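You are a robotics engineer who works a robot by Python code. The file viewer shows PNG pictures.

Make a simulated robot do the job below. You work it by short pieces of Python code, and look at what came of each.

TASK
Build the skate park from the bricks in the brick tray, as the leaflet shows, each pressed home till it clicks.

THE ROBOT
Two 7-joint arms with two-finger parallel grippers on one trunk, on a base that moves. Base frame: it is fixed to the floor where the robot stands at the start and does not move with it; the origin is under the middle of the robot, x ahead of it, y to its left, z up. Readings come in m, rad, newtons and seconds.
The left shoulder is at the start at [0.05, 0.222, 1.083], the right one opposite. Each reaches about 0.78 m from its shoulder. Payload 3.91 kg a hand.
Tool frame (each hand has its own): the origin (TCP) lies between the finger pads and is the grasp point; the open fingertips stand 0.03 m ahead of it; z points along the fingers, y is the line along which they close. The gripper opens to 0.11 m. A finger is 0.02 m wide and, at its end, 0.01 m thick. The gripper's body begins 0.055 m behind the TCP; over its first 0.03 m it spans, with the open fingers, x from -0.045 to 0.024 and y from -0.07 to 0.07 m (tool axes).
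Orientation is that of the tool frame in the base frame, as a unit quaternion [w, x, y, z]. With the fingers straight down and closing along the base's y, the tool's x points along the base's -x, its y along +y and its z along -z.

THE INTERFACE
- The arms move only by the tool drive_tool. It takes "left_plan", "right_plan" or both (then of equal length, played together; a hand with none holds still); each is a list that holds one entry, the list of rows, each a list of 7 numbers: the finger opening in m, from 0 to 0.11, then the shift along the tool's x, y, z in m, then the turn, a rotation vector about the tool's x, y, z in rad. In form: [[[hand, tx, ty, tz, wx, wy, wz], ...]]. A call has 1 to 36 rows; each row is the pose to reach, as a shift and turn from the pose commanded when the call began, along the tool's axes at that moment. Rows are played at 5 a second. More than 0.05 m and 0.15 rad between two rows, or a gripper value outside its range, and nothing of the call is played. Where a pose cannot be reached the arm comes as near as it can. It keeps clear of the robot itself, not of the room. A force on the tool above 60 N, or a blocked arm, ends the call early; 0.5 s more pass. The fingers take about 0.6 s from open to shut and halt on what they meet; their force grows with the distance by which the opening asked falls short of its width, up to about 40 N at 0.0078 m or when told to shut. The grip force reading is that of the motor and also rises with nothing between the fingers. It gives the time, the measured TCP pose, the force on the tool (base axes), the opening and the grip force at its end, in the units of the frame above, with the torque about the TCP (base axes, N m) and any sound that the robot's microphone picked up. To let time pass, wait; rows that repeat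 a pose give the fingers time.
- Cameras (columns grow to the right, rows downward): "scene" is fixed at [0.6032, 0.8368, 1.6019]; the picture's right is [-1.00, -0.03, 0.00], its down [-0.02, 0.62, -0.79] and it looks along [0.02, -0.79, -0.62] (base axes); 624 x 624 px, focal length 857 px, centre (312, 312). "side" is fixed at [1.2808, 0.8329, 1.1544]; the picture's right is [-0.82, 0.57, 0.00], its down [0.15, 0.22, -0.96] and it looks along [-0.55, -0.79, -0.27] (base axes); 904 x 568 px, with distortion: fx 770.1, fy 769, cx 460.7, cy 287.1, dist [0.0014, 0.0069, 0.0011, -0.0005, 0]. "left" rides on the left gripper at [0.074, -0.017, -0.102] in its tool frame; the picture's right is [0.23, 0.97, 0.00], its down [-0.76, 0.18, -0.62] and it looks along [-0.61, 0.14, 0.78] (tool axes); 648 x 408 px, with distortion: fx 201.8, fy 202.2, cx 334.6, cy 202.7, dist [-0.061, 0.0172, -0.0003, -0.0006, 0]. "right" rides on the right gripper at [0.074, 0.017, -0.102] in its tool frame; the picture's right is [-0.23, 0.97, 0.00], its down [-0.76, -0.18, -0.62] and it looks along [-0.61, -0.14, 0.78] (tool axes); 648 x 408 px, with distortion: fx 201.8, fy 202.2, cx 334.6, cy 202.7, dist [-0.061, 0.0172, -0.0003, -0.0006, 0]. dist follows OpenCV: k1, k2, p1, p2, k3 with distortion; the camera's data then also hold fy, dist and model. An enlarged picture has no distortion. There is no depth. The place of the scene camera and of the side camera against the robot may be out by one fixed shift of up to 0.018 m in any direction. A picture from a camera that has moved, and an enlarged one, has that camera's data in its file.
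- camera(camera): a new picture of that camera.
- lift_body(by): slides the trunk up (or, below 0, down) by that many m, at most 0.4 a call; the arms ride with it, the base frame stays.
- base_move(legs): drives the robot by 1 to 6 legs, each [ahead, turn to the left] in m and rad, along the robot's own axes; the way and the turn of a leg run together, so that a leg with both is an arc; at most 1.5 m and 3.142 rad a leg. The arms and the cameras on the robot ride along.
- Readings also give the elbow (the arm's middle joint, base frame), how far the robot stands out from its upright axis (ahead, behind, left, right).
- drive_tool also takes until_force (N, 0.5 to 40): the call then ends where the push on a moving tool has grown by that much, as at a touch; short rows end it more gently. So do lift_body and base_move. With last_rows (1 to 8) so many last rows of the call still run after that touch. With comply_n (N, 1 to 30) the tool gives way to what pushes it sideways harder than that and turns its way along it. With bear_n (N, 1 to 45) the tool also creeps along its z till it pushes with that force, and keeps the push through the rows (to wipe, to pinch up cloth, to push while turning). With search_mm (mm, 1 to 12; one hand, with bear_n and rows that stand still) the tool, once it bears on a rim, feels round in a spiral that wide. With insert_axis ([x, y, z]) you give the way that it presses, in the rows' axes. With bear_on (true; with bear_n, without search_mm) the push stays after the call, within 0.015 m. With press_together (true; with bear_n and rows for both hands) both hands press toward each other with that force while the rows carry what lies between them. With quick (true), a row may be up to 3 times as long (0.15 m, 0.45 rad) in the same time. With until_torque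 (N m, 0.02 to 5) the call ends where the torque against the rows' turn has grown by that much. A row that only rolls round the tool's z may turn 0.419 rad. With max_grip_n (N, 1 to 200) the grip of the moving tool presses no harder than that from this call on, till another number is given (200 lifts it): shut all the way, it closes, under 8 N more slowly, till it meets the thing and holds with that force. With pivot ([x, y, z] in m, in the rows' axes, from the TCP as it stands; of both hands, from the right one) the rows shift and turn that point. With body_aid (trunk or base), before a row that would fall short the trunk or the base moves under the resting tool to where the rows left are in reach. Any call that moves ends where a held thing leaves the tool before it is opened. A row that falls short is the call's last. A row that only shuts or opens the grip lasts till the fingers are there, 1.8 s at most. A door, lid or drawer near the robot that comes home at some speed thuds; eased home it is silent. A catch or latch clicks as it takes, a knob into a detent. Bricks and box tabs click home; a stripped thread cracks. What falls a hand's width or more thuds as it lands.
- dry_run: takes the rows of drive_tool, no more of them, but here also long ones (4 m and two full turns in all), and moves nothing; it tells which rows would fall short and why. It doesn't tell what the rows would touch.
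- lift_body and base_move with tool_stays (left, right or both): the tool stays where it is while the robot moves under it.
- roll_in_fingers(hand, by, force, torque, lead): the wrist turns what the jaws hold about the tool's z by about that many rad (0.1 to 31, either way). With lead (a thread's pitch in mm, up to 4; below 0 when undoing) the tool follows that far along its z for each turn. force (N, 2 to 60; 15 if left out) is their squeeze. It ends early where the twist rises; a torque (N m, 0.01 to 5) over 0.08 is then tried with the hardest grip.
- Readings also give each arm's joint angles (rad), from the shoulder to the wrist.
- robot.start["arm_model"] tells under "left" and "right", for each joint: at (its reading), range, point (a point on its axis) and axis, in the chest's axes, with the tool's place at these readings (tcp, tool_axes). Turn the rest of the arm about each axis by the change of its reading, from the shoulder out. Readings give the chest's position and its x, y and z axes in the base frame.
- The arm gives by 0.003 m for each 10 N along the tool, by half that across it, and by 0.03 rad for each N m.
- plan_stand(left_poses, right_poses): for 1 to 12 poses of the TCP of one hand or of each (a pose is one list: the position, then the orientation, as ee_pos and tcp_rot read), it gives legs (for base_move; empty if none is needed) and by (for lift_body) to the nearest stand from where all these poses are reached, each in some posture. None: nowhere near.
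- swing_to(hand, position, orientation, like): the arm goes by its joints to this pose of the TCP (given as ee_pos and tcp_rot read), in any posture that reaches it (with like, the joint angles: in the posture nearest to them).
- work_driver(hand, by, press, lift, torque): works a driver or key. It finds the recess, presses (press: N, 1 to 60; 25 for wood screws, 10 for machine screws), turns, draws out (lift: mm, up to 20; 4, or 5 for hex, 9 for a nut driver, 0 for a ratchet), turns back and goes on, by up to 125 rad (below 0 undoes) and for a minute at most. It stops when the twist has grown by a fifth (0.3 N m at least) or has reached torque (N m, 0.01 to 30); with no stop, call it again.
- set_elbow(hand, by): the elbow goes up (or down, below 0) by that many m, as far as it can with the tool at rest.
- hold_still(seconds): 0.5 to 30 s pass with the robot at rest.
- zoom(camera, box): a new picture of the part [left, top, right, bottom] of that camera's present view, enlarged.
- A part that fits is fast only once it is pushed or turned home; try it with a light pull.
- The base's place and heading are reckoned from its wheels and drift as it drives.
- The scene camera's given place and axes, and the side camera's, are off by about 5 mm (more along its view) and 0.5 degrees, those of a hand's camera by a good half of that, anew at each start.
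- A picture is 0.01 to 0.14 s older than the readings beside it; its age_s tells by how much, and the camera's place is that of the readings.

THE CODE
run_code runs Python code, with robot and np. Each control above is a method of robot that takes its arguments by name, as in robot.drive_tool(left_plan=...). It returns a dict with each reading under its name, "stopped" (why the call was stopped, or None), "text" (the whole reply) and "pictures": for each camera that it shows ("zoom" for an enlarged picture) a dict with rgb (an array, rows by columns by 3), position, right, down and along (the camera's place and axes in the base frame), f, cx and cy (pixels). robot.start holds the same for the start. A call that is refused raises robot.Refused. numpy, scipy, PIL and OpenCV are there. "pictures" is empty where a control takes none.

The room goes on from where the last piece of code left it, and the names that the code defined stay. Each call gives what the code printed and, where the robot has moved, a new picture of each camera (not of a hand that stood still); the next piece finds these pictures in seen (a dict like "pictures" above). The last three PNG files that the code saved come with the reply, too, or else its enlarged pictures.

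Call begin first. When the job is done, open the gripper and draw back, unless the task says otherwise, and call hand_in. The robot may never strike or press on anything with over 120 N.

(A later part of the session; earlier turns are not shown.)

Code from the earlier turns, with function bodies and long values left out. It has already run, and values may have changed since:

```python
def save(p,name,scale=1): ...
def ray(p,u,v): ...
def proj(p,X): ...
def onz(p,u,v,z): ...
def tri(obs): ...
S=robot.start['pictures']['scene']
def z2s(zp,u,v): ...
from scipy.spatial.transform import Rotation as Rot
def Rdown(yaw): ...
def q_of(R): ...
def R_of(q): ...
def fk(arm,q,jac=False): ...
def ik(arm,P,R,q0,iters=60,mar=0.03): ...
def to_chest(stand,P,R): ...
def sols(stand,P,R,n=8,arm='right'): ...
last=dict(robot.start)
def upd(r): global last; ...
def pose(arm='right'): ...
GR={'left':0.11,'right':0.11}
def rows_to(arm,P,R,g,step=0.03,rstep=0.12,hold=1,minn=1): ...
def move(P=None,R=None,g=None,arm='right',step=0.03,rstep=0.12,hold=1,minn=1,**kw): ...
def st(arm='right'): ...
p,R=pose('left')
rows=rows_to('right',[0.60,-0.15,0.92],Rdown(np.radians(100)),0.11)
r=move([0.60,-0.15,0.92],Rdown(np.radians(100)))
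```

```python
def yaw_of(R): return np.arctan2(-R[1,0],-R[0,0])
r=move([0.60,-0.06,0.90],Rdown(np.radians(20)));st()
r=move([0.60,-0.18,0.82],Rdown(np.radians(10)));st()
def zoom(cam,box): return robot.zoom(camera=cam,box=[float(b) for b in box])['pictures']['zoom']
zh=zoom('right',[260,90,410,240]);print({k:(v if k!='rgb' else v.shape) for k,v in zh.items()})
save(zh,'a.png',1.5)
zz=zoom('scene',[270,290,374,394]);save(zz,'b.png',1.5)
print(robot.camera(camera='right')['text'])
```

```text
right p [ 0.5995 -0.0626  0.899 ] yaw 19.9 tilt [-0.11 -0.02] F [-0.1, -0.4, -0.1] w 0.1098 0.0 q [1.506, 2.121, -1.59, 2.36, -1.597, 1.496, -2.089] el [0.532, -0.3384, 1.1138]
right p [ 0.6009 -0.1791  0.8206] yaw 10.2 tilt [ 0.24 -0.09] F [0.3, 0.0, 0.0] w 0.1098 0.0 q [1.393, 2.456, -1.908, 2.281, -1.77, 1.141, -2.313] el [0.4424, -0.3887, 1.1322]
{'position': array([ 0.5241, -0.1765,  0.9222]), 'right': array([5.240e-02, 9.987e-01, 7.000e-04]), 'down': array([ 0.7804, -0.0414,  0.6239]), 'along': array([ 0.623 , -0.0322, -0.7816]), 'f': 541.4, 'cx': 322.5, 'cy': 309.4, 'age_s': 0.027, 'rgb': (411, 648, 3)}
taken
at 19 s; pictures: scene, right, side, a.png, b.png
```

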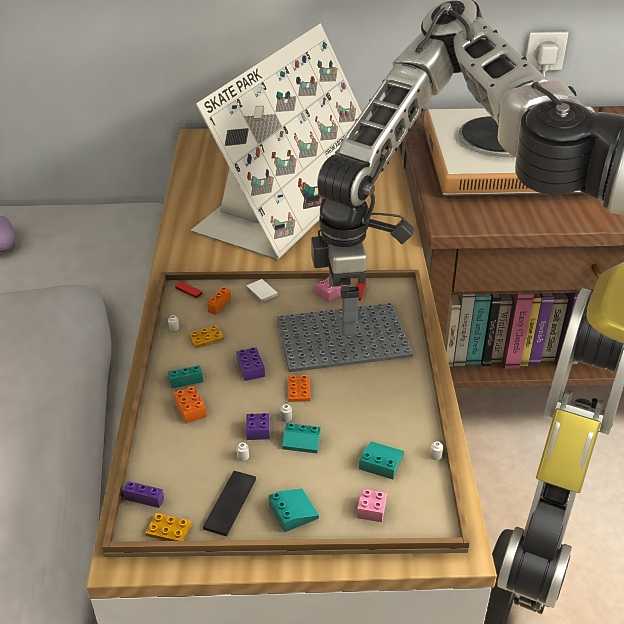

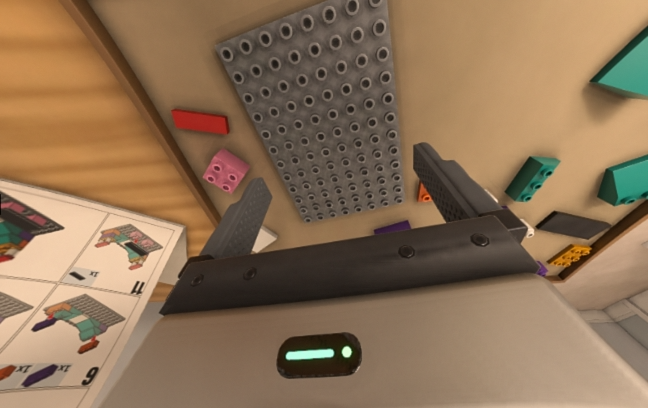

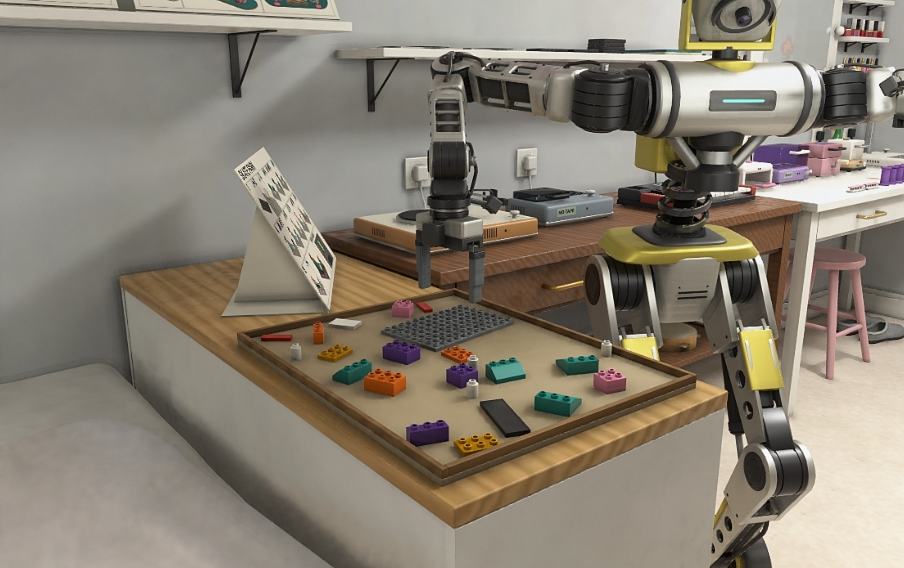

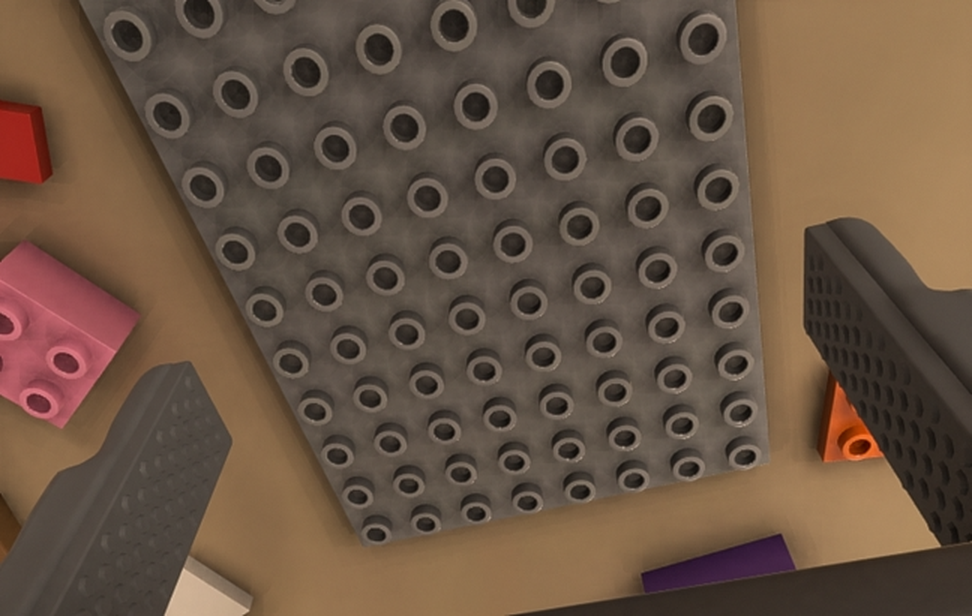

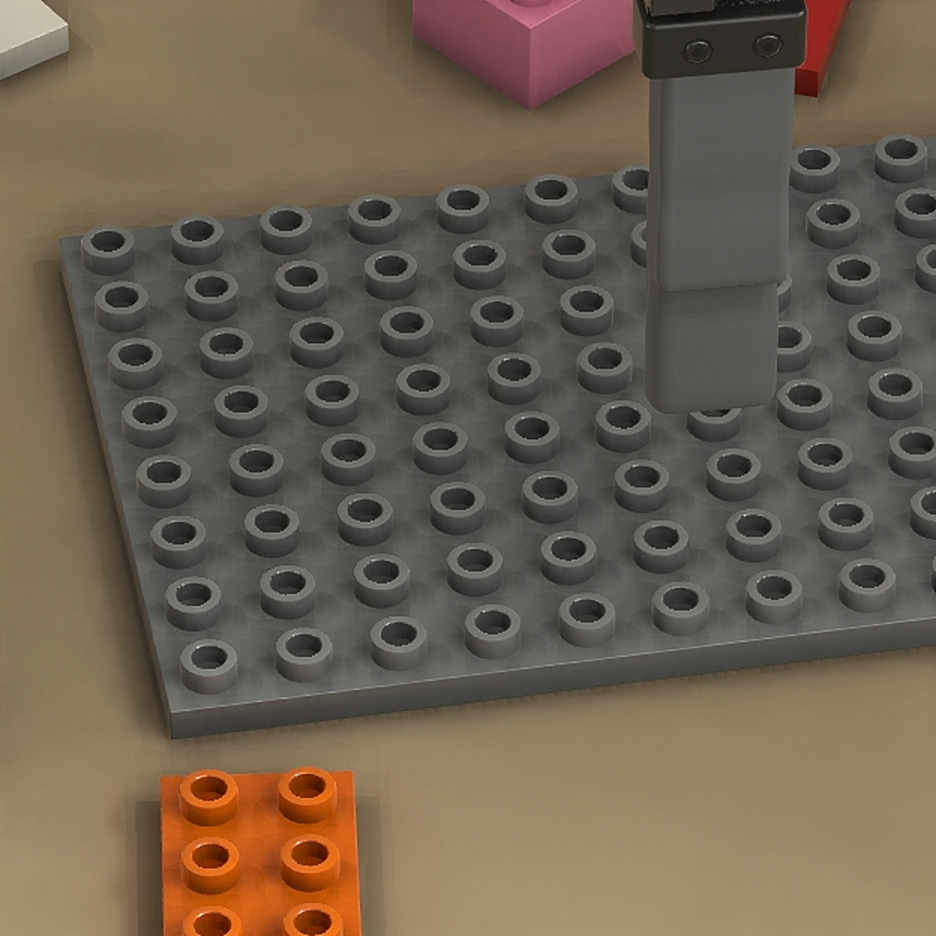

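```python
src=r'''
import numpy as np, cv2
from scipy.ndimage import map_coordinates, gaussian_filter
from scipy.spatial import ConvexHull
from scipy.spatial.transform import Rotation as Rot
from scipy.optimize import least_squares
from PIL import Image
G=dict(pitch=0.016,ro=0.0047,ri=0.0029,sh=0.0045,hb=0.0192,hp=0.0064,gap=0.0001,lip=0.004,rr=0.0078)
def T_(R=None,p=None):
    T=np.eye(4)
    if R is not None:T[:3,:3]=R
    if p is not None:T[:3,3]=p
    return T
def Tv(v): return T_(Rot.from_rotvec(v[3:6]).as_matrix(),v[:3])
def vT(T): return np.r_[T[:3,3],Rot.from_matrix(T[:3,:3]).as_rotvec()]
def Txy(x,y,z,yaw): return T_(Rot.from_euler('z',yaw).as_matrix(),[x,y,z])
inv=np.linalg.inv
def ap(T,X): return np.asarray(X)@T[:3,:3].T+T[:3,3]
def camT(p):
    R=np.array([p['right'],p['down'],p['along']],float).T
    u,s,vt=np.linalg.svd(R);return T_(u@vt,p['position'])
def hull(V):
    e=ConvexHull(V).equations
    return np.unique(np.round(e,7),axis=0)
def boxV(x0,x1,y0,y1,z0,z1): return np.array([[x,y,z] for x in (x0,x1) for y in (y0,y1) for z in (z0,z1)],float)
def cylH(cx,cy,r,z0,z1,n=16):
    a=np.arange(n)*2*np.pi/n
    H=[[np.cos(t),np.sin(t),0,-(r*np.cos(np.pi/n)+cx*np.cos(t)+cy*np.sin(t))] for t in a]
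    return np.array(H+[[0,0,1,-z1],[0,0,-1,z0]])
class Part:
    def __init__(s,kind,nx,ny,h,ds=0.0012,ncirc=20):
        s.kind,s.nx,s.ny,s.h=kind,nx,ny,h
        P=G['pitch'];a=nx*P/2-G['gap'];b=ny*P/2-G['gap'];s.a,s.b=a,b
        st=[((i-(nx-1)/2)*P,(j-(ny-1)/2)*P) for i in range(nx) for j in range(ny)]
        if kind=='tile':st=[]
        if kind=='slope':st=st[:ny]
        s.studs=np.array([[x,y,h+G['sh']] for x,y in st]).reshape(-1,3)
        X=[];Tn=[];L=[]
        def seg(p,q,lab):
            p=np.array(p,float);q=np.array(q,float);l=np.linalg.norm(q-p);n=max(2,int((l-0.0016)/ds))
            for t in np.linspace(0.0008/l,1-0.0008/l,n):X.append(p+(q-p)*t);Tn.append((q-p)/l);L.append(lab)
        def circ(x,y,z,r,n,lab):
            for t in np.arange(n)*2*np.pi/n:X.append([x+r*np.cos(t),y+r*np.sin(t),z]);Tn.append([-np.sin(t),np.cos(t),0]);L.append(lab)
        s.sol=[]
        if kind=='round':
            circ(0,0,h,G['rr'],36,'top');circ(0,0,0,G['rr'],36,'bot');s.sol.append(cylH(0,0,G['rr'],0,h,32))
        else:
            if kind=='slope':prof=[(-a,0),(-a,h),(-a+P-G['gap'],h),(a,G['lip']),(a,0)]
            else:prof=[(-a,0),(-a,h),(a,h),(a,0)]
            for k,(x,z) in enumerate(prof):
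                x2,z2=prof[(k+1)%len(prof)]
                seg([x,-b,z],[x,b,z],'bot' if z==0 else 'top' if z==h else 'lip')
                for y in(-b,b):seg([x,y,z],[x2,y,z2],'bot' if z==z2==0 else 'top' if z==z2 else 'vert' if x==x2 else 'slant')
            s.sol.append(hull(np.array([[x,y,z] for x,z in prof for y in(-b,b)])))
        for x,y in st:
            circ(x,y,h+G['sh'],G['ro'],ncirc,'ro');circ(x,y,h+G['sh'],G['ri'],ncirc*3//4,'ri')
            if len(st)<20:
                circ(x,y,h,G['ro'],ncirc,'sb');s.sol.append(cylH(x,y,G['ro'],h,h+G['sh']))
        s.X=np.array(X);s.Tn=np.array(Tn,float);s.L=np.array(L)
    def pts(s,o):
        if s.kind!='round':return s.X,s.Tn,s.L
        d=np.hypot(o[0],o[1]);t0=np.arctan2(o[1],o[0]);da=np.arccos(min(1,G['rr']/max(d,1e-6)))
        E=np.array([[G['rr']*np.cos(t0+k*da),G['rr']*np.sin(t0+k*da),z] for k in(-1,1) for z in np.linspace(0.001,s.h-0.001,16)])
        return np.r_[s.X,E],np.r_[s.Tn,np.tile([0,0,1.],(len(E),1))],np.r_[s.L,['sil']*len(E)]
def hidden(H,o,X,shr=0.00012):
    d=o-X;num=-(X@H[:,:3].T+H[:,3]+shr);den=d@H[:,:3].T
    with np.errstate(divide='ignore',invalid='ignore'):t=num/den
    t0=np.where(den<0,t,0).max(1);t1=np.where(den>0,t,1).min(1)
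    return (np.maximum(t0,0)<np.minimum(t1,1))&~((den==0)&(num<0)).any(1)
def gripper_solids(w,m=0.0008):
    S=[]
    for sg in(-1,1):
        S.append(hull(boxV(-0.0102-m,0.0102+m,sg*(w/2-m*0.5),sg*(w/2+0.0105+m),-0.056,0.030+m)))
        S.append(hull(boxV(-0.0112-m,0.0112+m,sg*(w/2+0.001),sg*(w/2+0.017+m),-0.056,0.008)))
    S.append(hull(boxV(-0.045,0.024,-0.075,0.075,-0.2,-0.054)))
    return S
class View:
    def __init__(s,p,T):
        s.p=p;s.T=T;s.f,s.cx,s.cy=p['f'],p['cx'],p['cy'];s.rgb=p['rgb'];s.H,s.W=s.rgb.shape[:2];s._b={}
    def img(s,sig):
        if sig not in s._b:
            a=np.sqrt(s.rgb.astype(np.float32)+8)*16
            s._b[sig]=cv2.GaussianBlur(a,(0,0),sig)
        return s._b[sig]
    def pr(s,X,T=None):
        Y=ap(inv(s.T if T is None else T),X);return Y[...,:2]/Y[...,2:]*s.f+[s.cx,s.cy]
    def onz(s,u,v,z):
        d=s.T[:3,:3]@[(u-s.cx)/s.f,(v-s.cy)/s.f,1];o=s.T[:3,3];return o+d*(z-o[2])/d[2]
def samp(im,uv):
    sh=uv.shape[:-1];uv=uv.reshape(-1,2).astype(np.float32);n=len(uv);w=1000;pad=(-n)%w
    uv=np.r_[uv,np.zeros((pad,2),np.float32)].reshape(-1,w,2)
    r=cv2.remap(im,uv[...,0].copy(),uv[...,1].copy(),cv2.INTER_LINEAR,borderMode=cv2.BORDER_REPLICATE)
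    return r.reshape(n+pad,-1)[:n].reshape(*sh,-1)
def visible(v,part,T,occ=(),labels=None):
    o=v.T[:3,3];ol=ap(inv(T),o);X,Tn,L=part.pts(ol);ok=np.ones(len(X),bool)
    if labels is not None:ok&=np.isin(L,labels)
    Xw=ap(T,X);uv=v.pr(Xw);ok&=(uv[:,0]>5)&(uv[:,0]<v.W-6)&(uv[:,1]>5)&(uv[:,1]<v.H-6)&(ap(inv(v.T),Xw)[:,2]>0.02)
    for H in part.sol:ok[ok]&=~hidden(H,ol,X[ok])
    for To,sols in occ:
        Ti=inv(To);oo=ap(Ti,o);Xo=ap(Ti,Xw)
        for H in sols:ok[ok]&=~hidden(H,oo,Xo[ok])
    return X[ok],Tn[ok],L[ok]
def normals(v,T,X,Tn):
    uv=v.pr(ap(T,X));t=v.pr(ap(T,X+Tn*1e-4))-uv;t/=np.linalg.norm(t,axis=1,keepdims=True)+1e-12
    return uv,t,np.c_[-t[:,1],t[:,0]]
def edges(v,T,X,Tn,rng,sig=0.8):
    uv,t,n=normals(v,T,X,Tn)
    sc=v.f/np.linalg.norm(T[:3,3]-v.T[:3,3]);Lp=max(2.5,rng*sc)
    s=np.arange(-np.ceil(Lp)-1,np.ceil(Lp)+1.01,0.5)
    im=v.img(sig);pr=0
    for k in(-1.2,0,1.2):pr=pr+samp(im,uv[:,None]+s[None,:,None]*n[:,None]+k*t[:,None])/3
    g=np.linalg.norm(pr[:,2:]-pr[:,:-2],axis=2);s=s[1:-1]
    pk=np.zeros_like(g,bool);pk[:,1:-1]=(g[:,1:-1]>=g[:,2:])&(g[:,1:-1]>g[:,:-2])
    sco=np.where(pk,np.minimum(g,40)**0.7*np.exp(-0.5*(s/(0.7*Lp))**2),0)
    k=np.clip(sco.argmax(1),1,len(s)-2);i=np.arange(len(k))
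    a,b,c=g[i,k-1],g[i,k],g[i,k+1];off=s[k]+0.5*np.clip(0.5*(a-c)/np.minimum(a-2*b+c,-1e-6),-1,1)
    w=np.clip((b-2.0)/8,0,1)*(sco[i,k]>0)
    return uv+off[:,None]*n,n,w,off/sc
def fit(views,part,Tf,x0,occ=(),rngs=(0.0012,0.0008,0.0005,0.0004),prior=None,labels=None,occf=None):
    x=np.array(x0,float)
    for rg in rngs:
        T=Tf(x);D=[]
        for v in views:
            X,Tn,L=visible(v,part,T,occ,labels)
            if len(X)<3:continue
            e,n,w,off=edges(v,T,X,Tn,rg);D.append((v,X,e,n,w,L))
        def res(x,raw=False):
            T=Tf(x);r=[((v.pr(ap(T,X))-e)*n).sum(1)*(1 if raw else w) for v,X,e,n,w,L in D]
            if raw:return r
            return np.concatenate(r+([prior(x)] if prior else []))
        sol=least_squares(res,x,loss='cauchy',f_scale=max(0.5,rg*1200),x_scale=1e-3,max_nfev=25);x=sol.x
    rr=res(x,True)
    q=[(len(r),round(float(np.mean((np.abs(r)<1)&(d[4]>0.2))),2)) for r,d in zip(rr,D)]
    return x,q,D
def score(v,T,X,Tn,sig):
    uv,t,n=normals(v,T,X,Tn);im=v.img(sig)
    g=np.linalg.norm(samp(im,uv+n*sig)-samp(im,uv-n*sig),axis=1)
    return np.sqrt(np.minimum(g,50)).sum()
def coarse(views,part,Tf,grid,occ=(),blur=0.0004,labels=None):
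    grid=np.array(grid);T0=Tf(np.median(grid,0));sc=np.zeros(len(grid));Ts=[Tf(x) for x in grid]
    for v in views:
        X,Tn,L=visible(v,part,T0,occ,labels)
        if len(X)<3:continue
        if len(X)>400:k=np.linspace(0,len(X)-1,400).astype(int);X,Tn=X[k],Tn[k]
        sig=round(max(1,blur*v.f/np.linalg.norm(T0[:3,3]-v.T[:3,3])),1)
        sc+=[score(v,T,X,Tn,sig) for T in Ts]
    return grid[sc.argmax()],sc
def rings(v,part,T,occ=(),R=0.006,thr=0.55):
    res=0.0002;m=int(0.0046/res);g=np.arange(-m,m+1)*res;rr=np.hypot(*np.meshgrid(g,g))
    tp=np.where(rr<G['ri'],0.,1.).astype(np.float32);tp=cv2.GaussianBlur(tp,(0,0),1.0);mask=(rr<G['ro']-0.0003).astype(np.float32)
    M=int(R/res)+m;g=np.arange(-M,M+1)*res;gx,gy=np.meshgrid(g,g);gray=v.img(0.6).mean(2)
    S=part.studs;Sw=ap(T,S);uv=v.pr(Sw);ok=(uv[:,0]>12)&(uv[:,0]<v.W-12)&(uv[:,1]>12)&(uv[:,1]<v.H-12)&(ap(inv(v.T),Sw)[:,2]>0.02)
    for To,sols in occ:
        Ti=inv(To)
        for H in sols:ok[ok]&=~hidden(H,ap(Ti,v.T[:3,3]),ap(Ti,Sw[ok]))
    X=[];U=[]
    for s in S[ok]:
        pa=samp(gray,v.pr(ap(T,np.stack([s[0]+gx,s[1]+gy,s[2]+0*gx],-1))))[...,0]
        c=np.nan_to_num(cv2.matchTemplate(pa,tp,cv2.TM_CCOEFF_NORMED,mask=mask),nan=0,posinf=0,neginf=0);j,i=np.unravel_index(c.argmax(),c.shape)
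        if c[j,i]<thr or min(i,j)==0 or max(i,j)==c.shape[0]-1:continue
        di=0.5*(c[j,i-1]-c[j,i+1])/(c[j,i-1]-2*c[j,i]+c[j,i+1]);dj=0.5*(c[j-1,i]-c[j+1,i])/(c[j-1,i]-2*c[j,i]+c[j+1,i])
        X.append(s);U.append(v.pr(ap(T,s+[(i+di+m-M)*res,(j+dj+m-M)*res,0])))
    return np.array(X).reshape(-1,3),np.array(U).reshape(-1,2)
def draw(v,items,name=None,occ=(),sc=1.5,crop=None):
    im=cv2.resize(v.rgb.astype(np.uint8),None,fx=sc,fy=sc,interpolation=cv2.INTER_CUBIC)
    for it in items:
        part,T=it[:2];col=it[2] if len(it)>2 else (0,255,0)
        X,Tn,L=visible(v,part,T,occ)
        for u in (v.pr(ap(T,X))+0.5)*sc-0.5:cv2.circle(im,(int(u[0]*16),int(u[1]*16)),14,col,-1,cv2.LINE_AA,4)
    if name:Image.fromarray(im).save(name)
    return im
'''
open('vis.py','w').write(src);exec(src)
PL=Part('brick',12,8,G['hp'],ds=0.003,ncirc=12)
# plate frame: x = i direction (about -X base), y = j direction (about -Y base)
vh=View(zh,camT(zh));vs=View(zz,camT(zz))
def pnp(v,X,U,T0):
    s=least_squares(lambda x:(v.pr(ap(T0@Tv(x),X))-U).ravel(),np.zeros(6),loss='cauchy',f_scale=1.0,x_scale=1e-3)
    return T0@Tv(s.x),np.median(np.abs(s.fun))
def sid(i,j): return PL.studs[i*8+j]
T0=Txy(0.585,-0.2,0.732,np.radians(190.7))
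Th,e=pnp(vh,np.array([sid(0,0),sid(0,7),sid(8,7),sid(8,0)]),np.array([[743,455],[375,532],[166,115],[701,37]])/1.5,T0);print(e,Th[:3,3])
Ts,e=pnp(vs,np.array([sid(0,0),sid(0,7),sid(7,0),sid(9,7)]),np.array([[209,660],[108,243],[868,577],[901,150]])/1.5,T0);print(e,Ts[:3,3])
for v,T,n in[(vh,Th,'a.png'),(vs,Ts,'b.png')]:
    for k in range(2):
        X,U=rings(v,PL,T,R=0.004);T,e=pnp(v,X,U,T);print(len(X),e,T[:3,3],Rot.from_matrix(T[:3,:3]).as_euler('xyz',degrees=True))
    x,q,Dd=fit([v],PL,lambda x:T@Tv(x),np.zeros(6),labels=['ro','ri'],rngs=(0.0006,0.0004));print(np.round(x*1000,2),q)
    T=T@Tv(x);v.Tp=T
    draw(v,[(PL,T)],n,sc=2)
```

```text
0.013032659499934596 [ 0.59689709 -0.18285277  0.730053  ]
0.08564763075911941 [ 0.58497386 -0.19279323  0.73990748]
70 0.041465574418595 [ 0.59734328 -0.18325603  0.72905969] [ 1.20778377e-01 -4.03477131e-02 -1.67393764e+02]
70 0.03870591466485962 [ 0.59734492 -0.18325576  0.72904959] [ 1.24925635e-01 -3.76447876e-02 -1.67395476e+02]
[-0.04  0.09 -0.18 -0.65 -0.02  0.3 ] [(1488, 1.0)]
67 0.04955194216880443 [ 0.5850797  -0.19315356  0.73997365] [   0.22958944   -0.29828763 -168.11508326]
67 0.047356522783914556 [ 0.58508068 -0.19316799  0.7399612 ] [   0.2299854    -0.29704505 -168.11430205]
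[-0.07  0.03 -0.    0.   -0.52 -0.4 ] [(1509, 0.91)]
at 19 s; pictures: a.png, b.png
```

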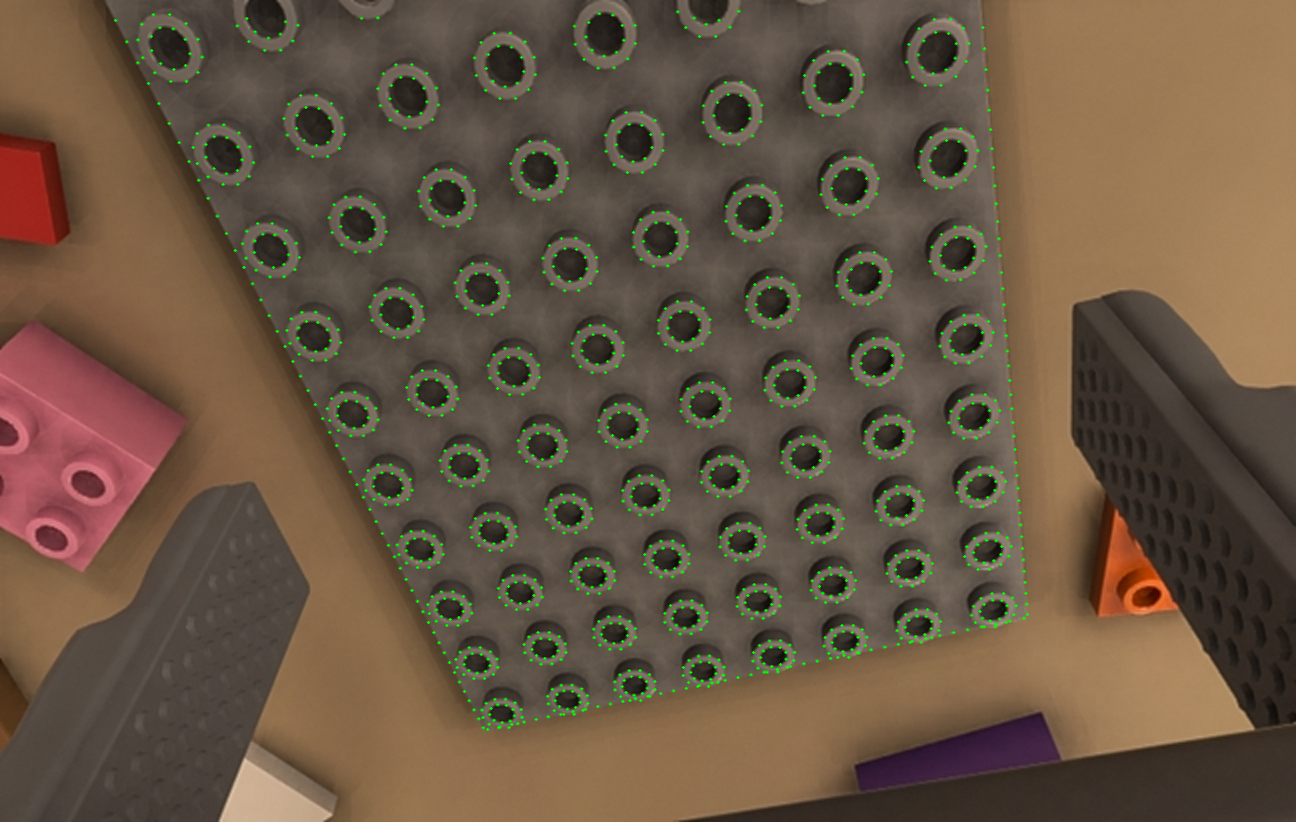

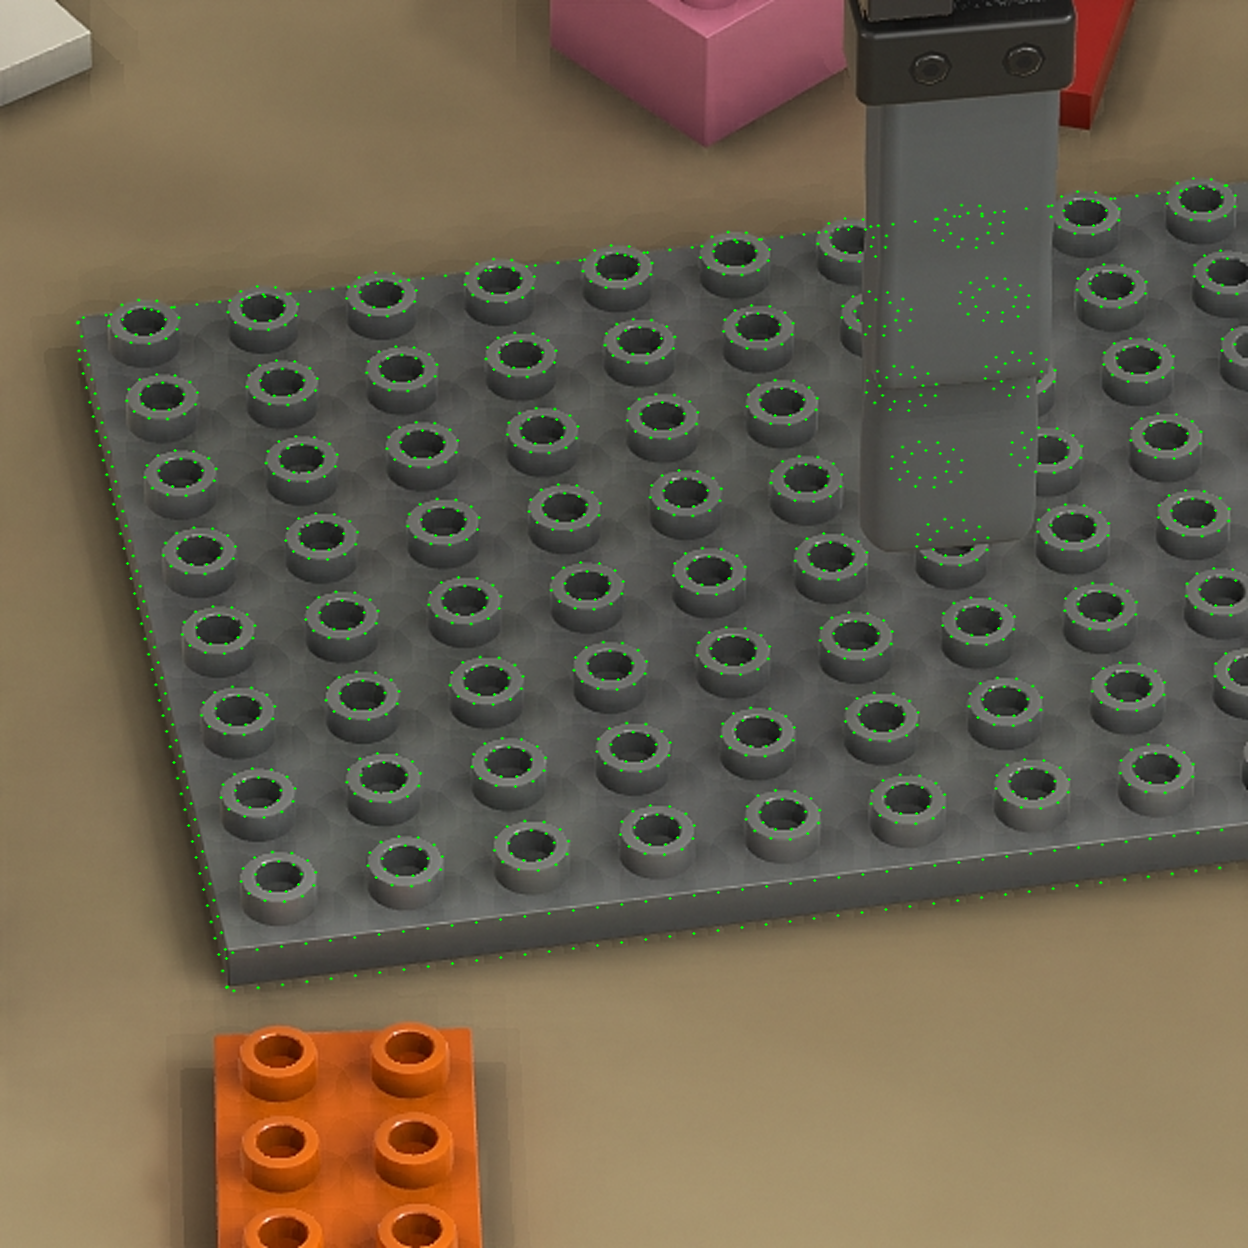

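```python
Tpl=vh.Tp.copy()
def Ttool(): 
    p,R=pose('right');return T_(R,p)
def rawcam(): return robot.camera(camera='right')['pictures']['right']
YAW=np.radians(10)
def goto(P,yaw,tilt=None,g=None,step=0.035,**kw):
    """straight move with unwrapped yaw (rad); splits big turns"""
    global YAW
    p,R=pose();y0=YAW+(yaw_of(R)-YAW+np.pi)%(2*np.pi)-np.pi
    n=int(np.ceil(abs(yaw-y0)/2.6+1e-9)) or 1
    for k in range(1,n+1):
        Rk=Rdown(y0+(yaw-y0)*k/n)
        if tilt is not None and k==n:Rk=Rot.from_rotvec([tilt[0],tilt[1],0]).as_matrix()@Rk
        r=move(p+(np.array(P)-p)*k/n,Rk,g=g,step=step,rstep=0.14,**kw)
        YAW=y0+(yaw-y0)*k/n
        if 'out of reach' in r['text']: print([l for l in r['text'].split('\n') if 'out of reach' in l]);break
        if r['stopped']:break
    return r
CAL=[]
def calshot():
    z=zoom('right',[200,40,460,220]);CAL.append(dict(z=z,Tt=Ttool(),q=last['right_joint angles']))
calshot()
for P,y,t in [((0.64,-0.18,0.80),10,None),((0.64,-0.20,0.85),10,(0.2,0)),((0.62,-0.16,0.83),10,(-0.2,0.1)),((0.61,-0.18,0.83),-40,(0,-0.2)),((0.60,-0.20,0.82),-80,None),((0.59,-0.19,0.83),-125,(0.15,0.1)),((0.58,-0.19,0.81),-168,None),((0.54,-0.20,0.80),-168,None),((0.58,-0.18,0.84),-168,(0,0.2)),((0.59,-0.16,0.82),-215,None),((0.60,-0.16,0.82),-260,None)]:
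    goto(P,np.radians(y),t);st();calshot()
```

```text
right p [ 0.64   -0.1794  0.8012] yaw 10.1 tilt [-0.11 -0.01] F [-0.1, 0.2, 0.3] w 0.1098 0.1 q [1.415, 2.339, -1.944, 2.108, -1.733, 1.101, -2.37] el [0.4743, -0.3741, 1.1254]
right p [ 0.6404 -0.1986  0.8491] yaw 9.9 tilt [ 0.12 11.57] F [-0.5, 0.7, -0.3] w 0.1098 0.1 q [1.428, 2.541, -1.826, 2.084, -1.457, 1.093, -2.691] el [0.4209, -0.3968, 1.1331]
right p [ 0.6196 -0.1605  0.8292] yaw 8.7 tilt [ -6.11 -11.7 ] F [-0.6, 0.4, -0.5] w 0.1098 0.1 q [1.216, 2.175, -1.759, 2.164, -1.662, 1.292, -2.154] el [0.5229, -0.3438, 1.1582]
right p [ 0.6097 -0.1802  0.8307] yaw -40.4 tilt [11.48  0.21] F [0.1, -0.3, 0.1] w 0.1098 0.0 q [1.25, 2.503, -1.89, 2.389, -1.991, 0.942, -1.265] el [0.4366, -0.3868, 1.1689]
right p [ 0.5994 -0.2008  0.8192] yaw -79.9 tilt [-0.1   0.23] F [-1.0, -0.7, 0.3] w 0.1098 0.1 q [1.145, 2.445, -1.885, 2.251, -1.681, 0.909, -0.798] el [0.4541, -0.3756, 1.1891]
right p [ 0.5911 -0.1899  0.83  ] yaw -125.3 tilt [-5.5   8.59] F [0.1, -0.3, -0.3] w 0.1098 0.0 q [1.133, 2.485, -1.868, 2.215, -1.396, 0.876, -0.248] el [0.4413, -0.3728, 1.1948]
right p [ 0.5793 -0.1902  0.8108] yaw -168.2 tilt [-0.1  -0.13] F [-0.2, 1.0, 0.9] w 0.1098 0.1 q [0.948, 2.386, -1.871, 2.327, -1.744, 0.735, 0.897] el [0.4758, -0.3496, 1.217]
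right p [ 0.539  -0.2013  0.8   ] yaw -168.1 tilt [0. 0.] F [0.0, -0.5, 0.3] w 0.1098 0.0 q [0.939, 2.424, -2.011, 2.423, -1.955, 0.654, 1.023] el [0.4662, -0.356, 1.2233]
right p [ 0.5808 -0.1783  0.8412] yaw -167.2 tilt [-11.33  -0.22] F [-0.9, 0.5, 0.4] w 0.1098 0.1 q [0.857, 2.358, -1.679, 2.236, -1.316, 0.902, 0.632] el [0.4902, -0.3324, 1.2332]
right p [ 0.589  -0.1597  0.819 ] yaw 144.6 tilt [0.14 0.07] F [1.0, 0.8, 0.0] w 0.1098 0.1 q [0.775, 2.295, -1.698, 2.332, -1.707, 0.682, 1.845] el [0.5088, -0.3212, 1.232]
right p [ 0.6002 -0.1594  0.8198] yaw 100.1 tilt [-0.4  -0.12] F [0.4, -0.6, -0.2] w 0.1098 0.1 q [0.834, 2.292, -1.703, 2.288, -1.655, 0.737, 2.553] el [0.5054, -0.3272, 1.2233]
at 34 s; pictures: scene, right, side, 100_zoom.png, 102_zoom.png, 104_zoom.png
```

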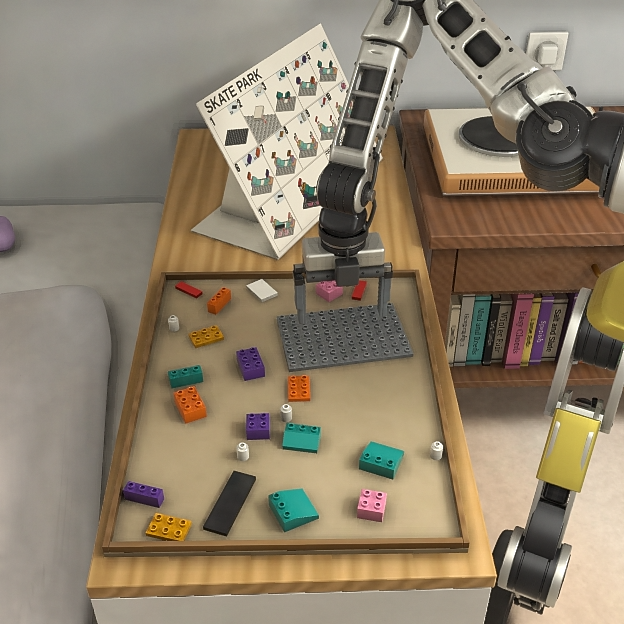

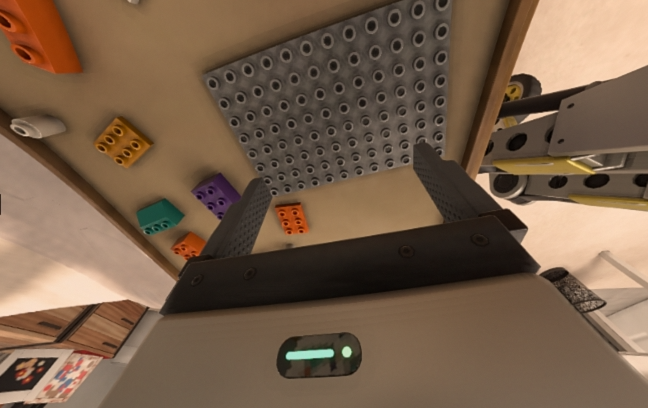

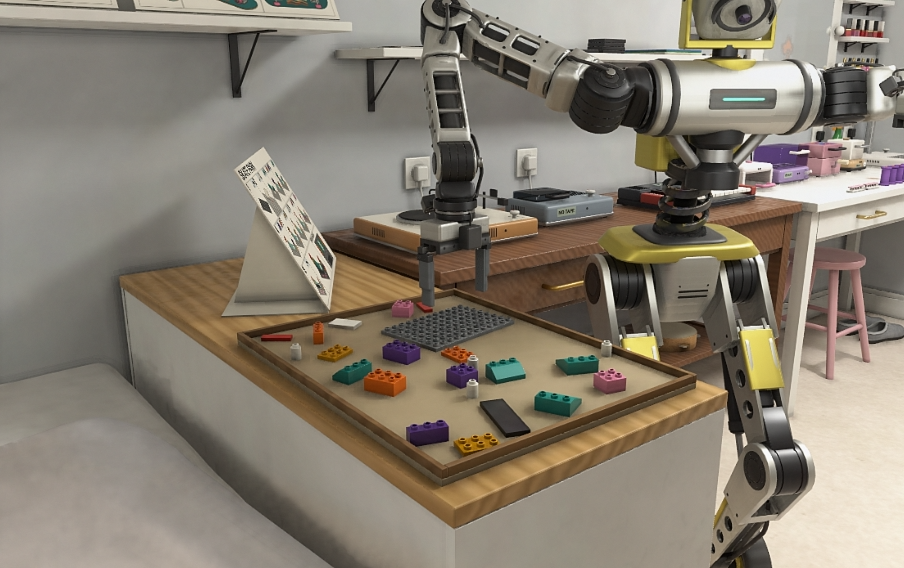

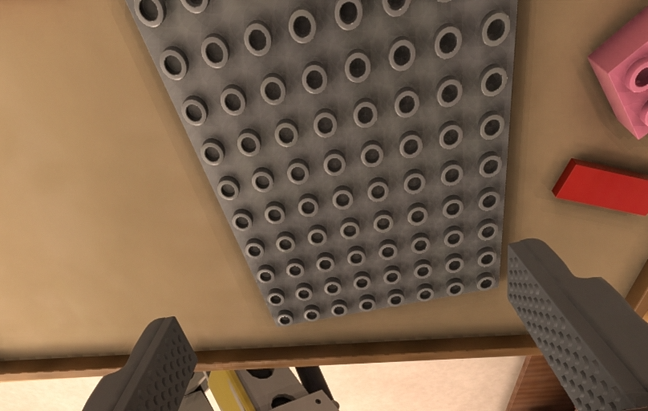

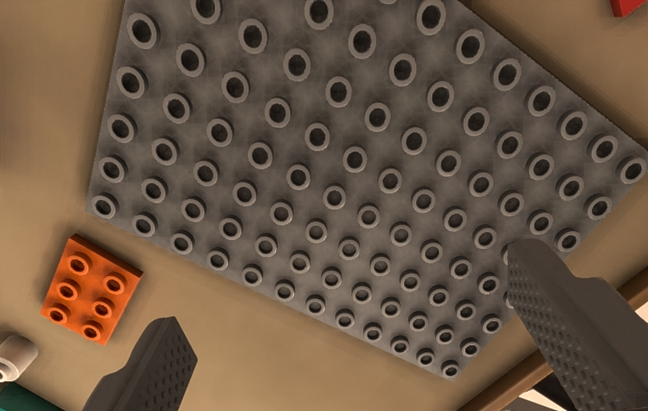

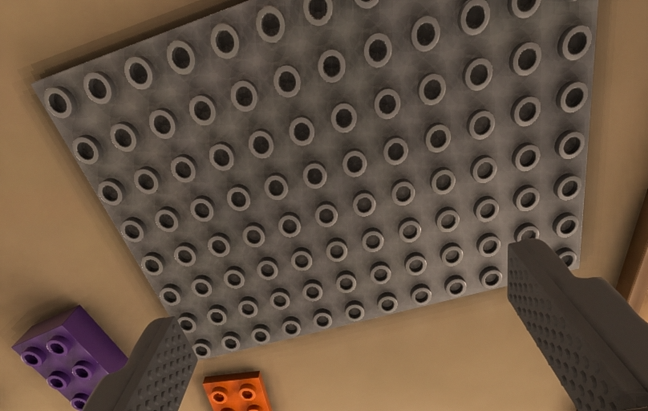

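```python
Ms=np.array([vT(inv(c['Tt'])@camT(c['z'])) for c in CAL]);print(Ms.mean(0),Ms.std(0))
M0=Tv(Ms.mean(0))
def ringpnp(v,T,occ=(),Rs=(0.007,0.003,0.0015)):
    for R in Rs:
        X,U=rings(v,PL,T,occ,R=R);T,e=pnp(v,X,U,T)
        ok=np.linalg.norm(v.pr(ap(T,X))-U,axis=1)<max(0.5,6*e);T,e=pnp(v,X[ok],U[ok],T)
    return T,X[ok],U[ok],e
for c in CAL:
    v=View(c['z'],camT(c['z']));c['v']=v;c['Tt2']=v.T@inv(M0)
    T,X,U,e=ringpnp(v,Tpl,[(c['Tt2'],gripper_solids(0.11,0.004))])
    c['Tcp']=inv(v.T)@T;c['X']=X;c['U']=U
    print(len(X),round(e,3),np.round(T[:3,3]*1000,1),np.round(Rot.from_matrix(T[:3,:3]).as_euler('xyz',degrees=True),2))
def he(x,raw=False):
    M=M0@Tv(x[:6]);P=Tpl@Tv(x[6:12]);r=[]
    for c in CAL:
        A=c['Tcp'].copy();A[:3,3]*=1+x[12]
        d=vT(inv(c['Tt2'])@P@inv(A)@inv(M));r.append(d*[1,1,1,.25,.25,.25])
    return np.array(r) if raw else np.ravel(r)
s=least_squares(he,np.zeros(13),x_scale=1e-3);print(np.round(s.x*1000,2));print(np.round(he(s.x,True)*1000,2))
print(np.sqrt(np.diag(inv(s.jac.T@s.jac)))*np.std(s.fun)*1000)
Image.fromarray(np.zeros((8,8,3),np.uint8)).save('n.png')
```

```text
[ 0.07342861  0.01668824 -0.10175614 -0.47943105 -0.60370145  1.7230221 ] [0.0008917  0.00128548 0.0006869  0.00110745 0.00223948 0.00152118]
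85 0.041 [ 597.4 -183.3  729.1] [ 1.400e-01 -2.000e-02 -1.674e+02]
64 0.042 [ 599.2 -181.7  728.6] [ 1.6000e-01  1.3000e-01 -1.6734e+02]
66 0.033 [ 597.8 -181.6  730.5] [ 1.6000e-01  4.0000e-02 -1.6735e+02]
82 0.03 [ 597.2 -181.8  728.7] [ 1.4000e-01 -7.0000e-02 -1.6736e+02]
90 0.044 [ 598.3 -182.8  729.4] [ 1.5000e-01 -1.2000e-01 -1.6726e+02]
84 0.038 [ 598.6 -184.   728.8] [-1.0000e-02 -2.0000e-01 -1.6734e+02]
83 0.046 [ 597.1 -184.4  729.7] [-1.6000e-01 -6.0000e-02 -1.6723e+02]
78 0.052 [ 596.4 -184.7  728.8] [-3.1000e-01 -6.0000e-02 -1.6727e+02]
58 0.056 [ 595.6 -185.4  730.2] [  -0.28   -0.   -167.4 ]
69 0.045 [ 597.9 -183.9  729.2] [-3.3000e-01 -1.0000e-02 -1.6734e+02]
80 0.044 [ 596.5 -184.   729.7] [-2.500e-01  7.000e-02 -1.673e+02]
82 0.048 [ 594.3 -182.5  729.4] [-1.3000e-01  1.1000e-01 -1.6732e+02]
[-1.91  0.33 -2.24  1.47  1.55  3.14  0.34 -0.02 -1.05 -2.6   0.52 -0.43
 17.42]
[[-0.1   1.32 -0.28 -0.02 -0.18 -0.35]
 [ 1.1  -0.07 -0.25 -0.08  0.45 -0.09]
 [-0.07 -0.95  0.24 -0.09  0.03 -0.05]
 [-0.21 -0.15 -0.57 -0.07 -0.36 -0.28]
 [-0.09  0.18 -0.32  0.02  0.15  0.43]
 [ 0.09 -0.12 -0.47  0.03  0.07 -0.11]
 [ 0.37  0.72  0.42  0.34 -0.2   0.38]
 [ 0.18  0.13 -0.39 -0.21  0.06  0.23]
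 [ 0.41 -0.24  1.19 -0.1  -0.21 -0.37]
 [-1.39  0.25 -0.19 -0.22 -0.15  0.13]
 [-0.76  0.21  0.49  0.04  0.2   0.09]
 [ 0.48 -1.29  0.13  0.35  0.14 -0.01]]
[0.23436386 0.69821915 1.10912272 0.51073128 2.21987931 2.66679906
 0.1380335  0.13950526 1.040433   0.51178848 0.51079444 3.42160443
 5.65813498]
at 34 s; pictures: n.png
```

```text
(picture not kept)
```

```python
goto((0.62,-0.18,0.82),np.radians(12.6))
def rel(d=(0,0,0),w=(0,0,0),g=None,n=1,hold=2,**kw):
    """shift d and turn w given in base axes, from the commanded pose"""
    if g is None:g=GR['right']
    GR['right']=g;p,R=pose();d=R.T@np.array(d,float);w=R.T@np.array(w,float)
    n=int(max(n,np.ceil(np.linalg.norm(d)/0.035),np.ceil(np.linalg.norm(w)/0.12)))
    rows=[[float(g),*map(float,d*k/n),*map(float,w*k/n)] for k in range(1,n+1)];rows+=[rows[-1]]*hold
    r=upd(robot.drive_tool(right_plan=[rows],**kw))
    if r['stopped']:print('STOP:',r['stopped'])
    return r
def shot():
    z=zoom('right',[200,40,460,220]);v=View(z,camT(z));Tt2=v.T@inv(M0)
    T,X,U,e=ringpnp(v,Tpl,[(Tt2,gripper_solids(0.11,0.004))])
    c=dict(z=z,v=v,Tt=Ttool(),Tt2=Tt2,Tcp=inv(v.T)@T,X=X,U=U)
    c['true']=Tpl@inv(c['Tcp'])@inv(M0);return c
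c0=shot();cum=np.zeros(3);log=[]
for d in [None,None,(0,0,0),(0.001,0,0),(0.0005,0,0),(0,0.001,0),(0,-0.0005,0),(0,0,-0.005),(0,0,-0.01),(0,0,0.015),(-0.0015,-0.0005,0),(0,0,0.1),(0,0,0.04),(0,0,-0.14)]:
    if d is None: upd(robot.hold_still(seconds=0.5))
    else: rel(d);cum+=d
    c=shot();log.append(c)
    f=lambda T:np.round((T[:3,3]-c0['true'][:3,3]-cum)*1000,2)
    print(d,'true',f(c['true']),np.round(Rot.from_matrix(c['true'][:3,:3]@c0['true'][:3,:3].T).as_rotvec()*1000,1),'read',f(c['Tt']),'cam',f(c['Tt2']),last['chest position'])
def blank(): Image.fromarray(np.zeros((8,8,3),np.uint8)).save('n.png')
blank()
```

```text
None true [ 0.06 -0.32 -0.05] [-0.7  0.3 -3.2] read [ 0.82  0.71 -0.62] cam [-0.29  1.85 -0.03] [0.1209, -0.0671, 1.1042]
None true [ 0.05 -0.25 -0.02] [-0.7  0.4 -3.8] read [ 0.82  0.81 -0.62] cam [-0.28  1.92 -0.02] [0.1209, -0.0671, 1.1042]
(0, 0, 0) true [ 0.06 -0.26 -0.02] [-0.7  0.4 -3.8] read [ 0.82  0.81 -0.62] cam [-0.28  1.92 -0.02] [0.1209, -0.0671, 1.1042]
(0.001, 0, 0) true [ 0.12 -0.35  0.02] [-0.4  0.  -3.8] read [ 1.32  1.11 -1.12] cam [0.41 1.62 0.02] [0.1209, -0.0671, 1.1042]
(0.0005, 0, 0) true [-0.45 -0.2  -0.04] [-0.2  0.4 -3.7] read [ 0.72  1.31 -1.12] cam [-0.2   1.76 -0.09] [0.1209, -0.0671, 1.1042]
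(0, 0.001, 0) true [-0.46 -1.26 -0.05] [-0.3  0.4 -3.8] read [ 0.72  0.21 -1.12] cam [-0.2   0.65 -0.09] [0.1209, -0.0671, 1.1042]
(0, -0.0005, 0) true [ 0.61 -0.78  0.04] [-0.6  0.3 -4. ] read [ 1.62 -0.59  0.08] cam [0.7  0.54 0.23] [0.1209, -0.0671, 1.1042]
(0, 0, -0.005) true [ 0.06 -0.72 -0.18] [-0.  -0.1 -3.9] read [1.12 0.81 0.78] cam [0.15 0.71 0.27] [0.12, -0.0666, 1.1034]
(0, 0, -0.01) true [-0.15 -0.4  -0.53] [-0.5  0.8 -3.7] read [0.22 1.61 0.98] cam [ 0.39  0.79 -0.47] [0.12, -0.0665, 1.1034]
(0, 0, 0.015) true [ 0.36 -0.67 -0.72] [-1.3  0.1 -3.5] read [ 1.42 -0.19 -1.52] cam [-0.72 -0.74  0.32] [0.1202, -0.0665, 1.1034]
(-0.0015, -0.0005, 0) true [ 0.7  -0.13 -0.78] [-0.5  0.7 -3.6] read [ 2.72  1.11 -1.62] cam [ 0.67  1.81 -0.14] [0.1201, -0.0665, 1.1034]
(0, 0, 0.1) true [-0.09 -0.76  1.97] [ 0.   0.5 -3.6] read [-0.28 -0.79  2.38] cam [-1.7   0.1   2.66] [0.12, -0.0666, 1.1037]
(0, 0, 0.04) true [0.6  0.2  2.06] [-0.3  0.6 -3.6] read [0.52 0.61 2.68] cam [-0.47  0.65  2.6 ] [0.1203, -0.0668, 1.1048]
(0, 0, -0.14) true [2.29 1.21 0.87] [-0.   0.3 -3.7] read [4.22 1.11 1.38] cam [2.22 1.91 1.2 ] [0.121, -0.0672, 1.1026]
at 53 s; pictures: scene, right, side, n.png
```

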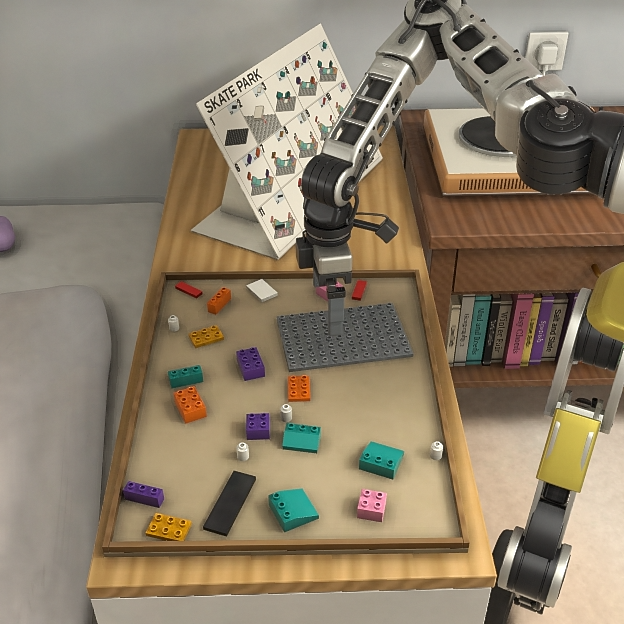

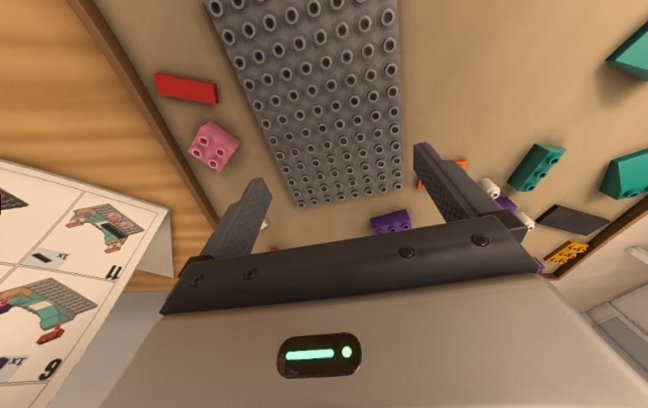

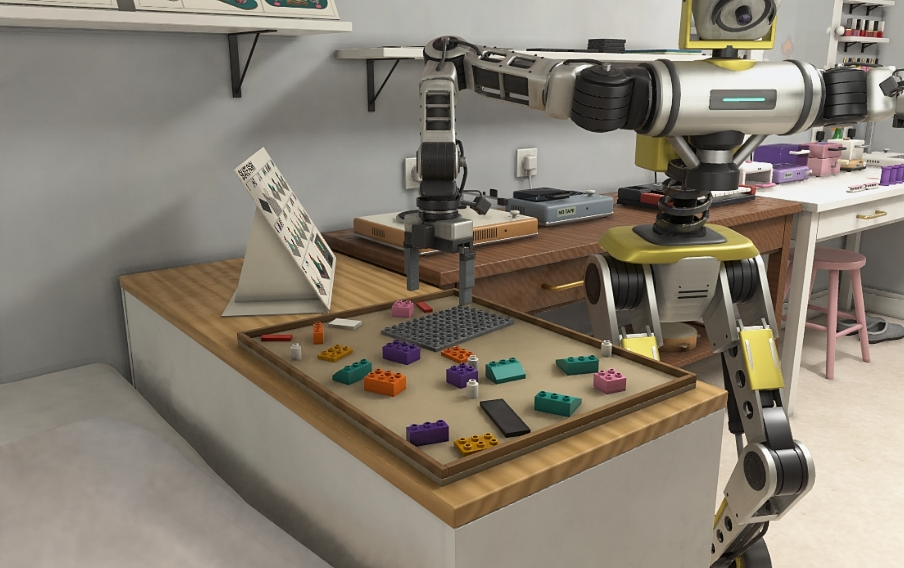

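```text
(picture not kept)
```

```python
ALL=CAL+[log[i] for i in (2,6,7,8,9,11,12,13)]
for c in ALL: c['Tt0']=c.get('Tt0',c['Tt']);c['Tc']=c['v'].T
Ms=np.array([vT(inv(c['Tt'])@c['Tc']) for c in ALL]);M0=Tv(np.r_[0.0738,0.0169,-0.1019,Ms.mean(0)[3:]]);print(Ms.mean(0))
def he(x,raw=False):
    M=M0@Tv(x[:6]);P=Txy(*x[6:10]);r=[]
    for c in ALL:
        Tt=P@inv(c['Tcp'])@inv(M)
        d=(vT(inv(c['Tt'])@Tt)+vT(inv(c['Tc']@inv(M0))@Tt))/2;r.append(d*[1,1,1,.4,.4,.4])
    return np.array(r) if raw else np.r_[np.ravel(r),x[:3]*0.0006/0.003,x[3:6]*0.0006/0.005]
s=least_squares(he,np.r_[np.zeros(6),0.597,-0.183,0.729,np.radians(192.7)],x_scale=1e-3);print(np.round(s.x*1000,2));print(np.round(he(s.x,True).std(0)*1000,2))
print(np.sqrt(np.diag(inv(s.jac.T@s.jac)))*np.std(s.fun)*1000)
M=M0@Tv(s.x[:6]);Tpl=Txy(*s.x[6:10]);ZT=Tpl[2,3];print(M,Tpl)
goto((0.62,-0.22,0.98),np.radians(-20));st()
zS=zoom('scene',[272,265,416,409]);zD=zoom('side',[370,280,525,377])
def corr_static(z,Tguess):
    v=View(z,camT(z));T,X,U,e=ringpnp(v,Tguess);print(len(X),e,np.round(vT(T),4));return v,T
v1,T1=corr_static(zS,vs.Tp)
v2=View(zD,camT(zD));save(zD,'a.png',1.5);draw(v2,[(PL,vs.Tp)],'b.png')
```

```text
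[ 0.07378955  0.01695971 -0.10183219 -0.47894912 -0.60346386  1.72419948]
[-1.68000e+00 -5.60000e-01  8.60000e-01  1.28000e+00  3.10000e-01
  4.82000e+00  5.97480e+02 -1.83570e+02  7.28240e+02  3.35909e+03]
[0.56 0.47 0.32 0.37 0.4  0.32]
[0.14076952 0.54003697 0.64755361 0.22848585 1.15377667 1.40628467
 0.10153783 0.10074289 0.83743174 1.80756707]
[[-0.23145023 -0.7606224  -0.60653471  0.07409303]
 [ 0.97284016 -0.18325199 -0.14142392  0.01524196]
 [-0.00357849 -0.62279393  0.78237773 -0.10087767]
 [ 0.          0.          0.          1.        ]] [[-0.97644041  0.21578722  0.          0.59747537]
 [-0.21578722 -0.97644041  0.         -0.18357159]
 [ 0.          0.          1.          0.72823749]
 [ 0.          0.          0.          1.        ]]
['right hand out of reach, approached as far as the arm can: row 3 (row 3: joint 2 at its end (1 is at the shoulder); short by 0.01 m and 0.035 rad)']
right p [ 0.6203 -0.1992  0.9054] yaw -5.2 tilt [-0.01 -0.11] F [-0.2, -0.7, 0.5] w 0.1098 0.0 q [1.295, 2.56, -1.578, 2.244, -1.489, 1.304, -2.218] el [0.419, -0.3908, 1.1691]
96 0.035457448770870315 [ 0.5851 -0.1933  0.74   -0.0076 -0.0068 -2.9344]
at 54 s; pictures: scene, right, side, a.png, b.png
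```

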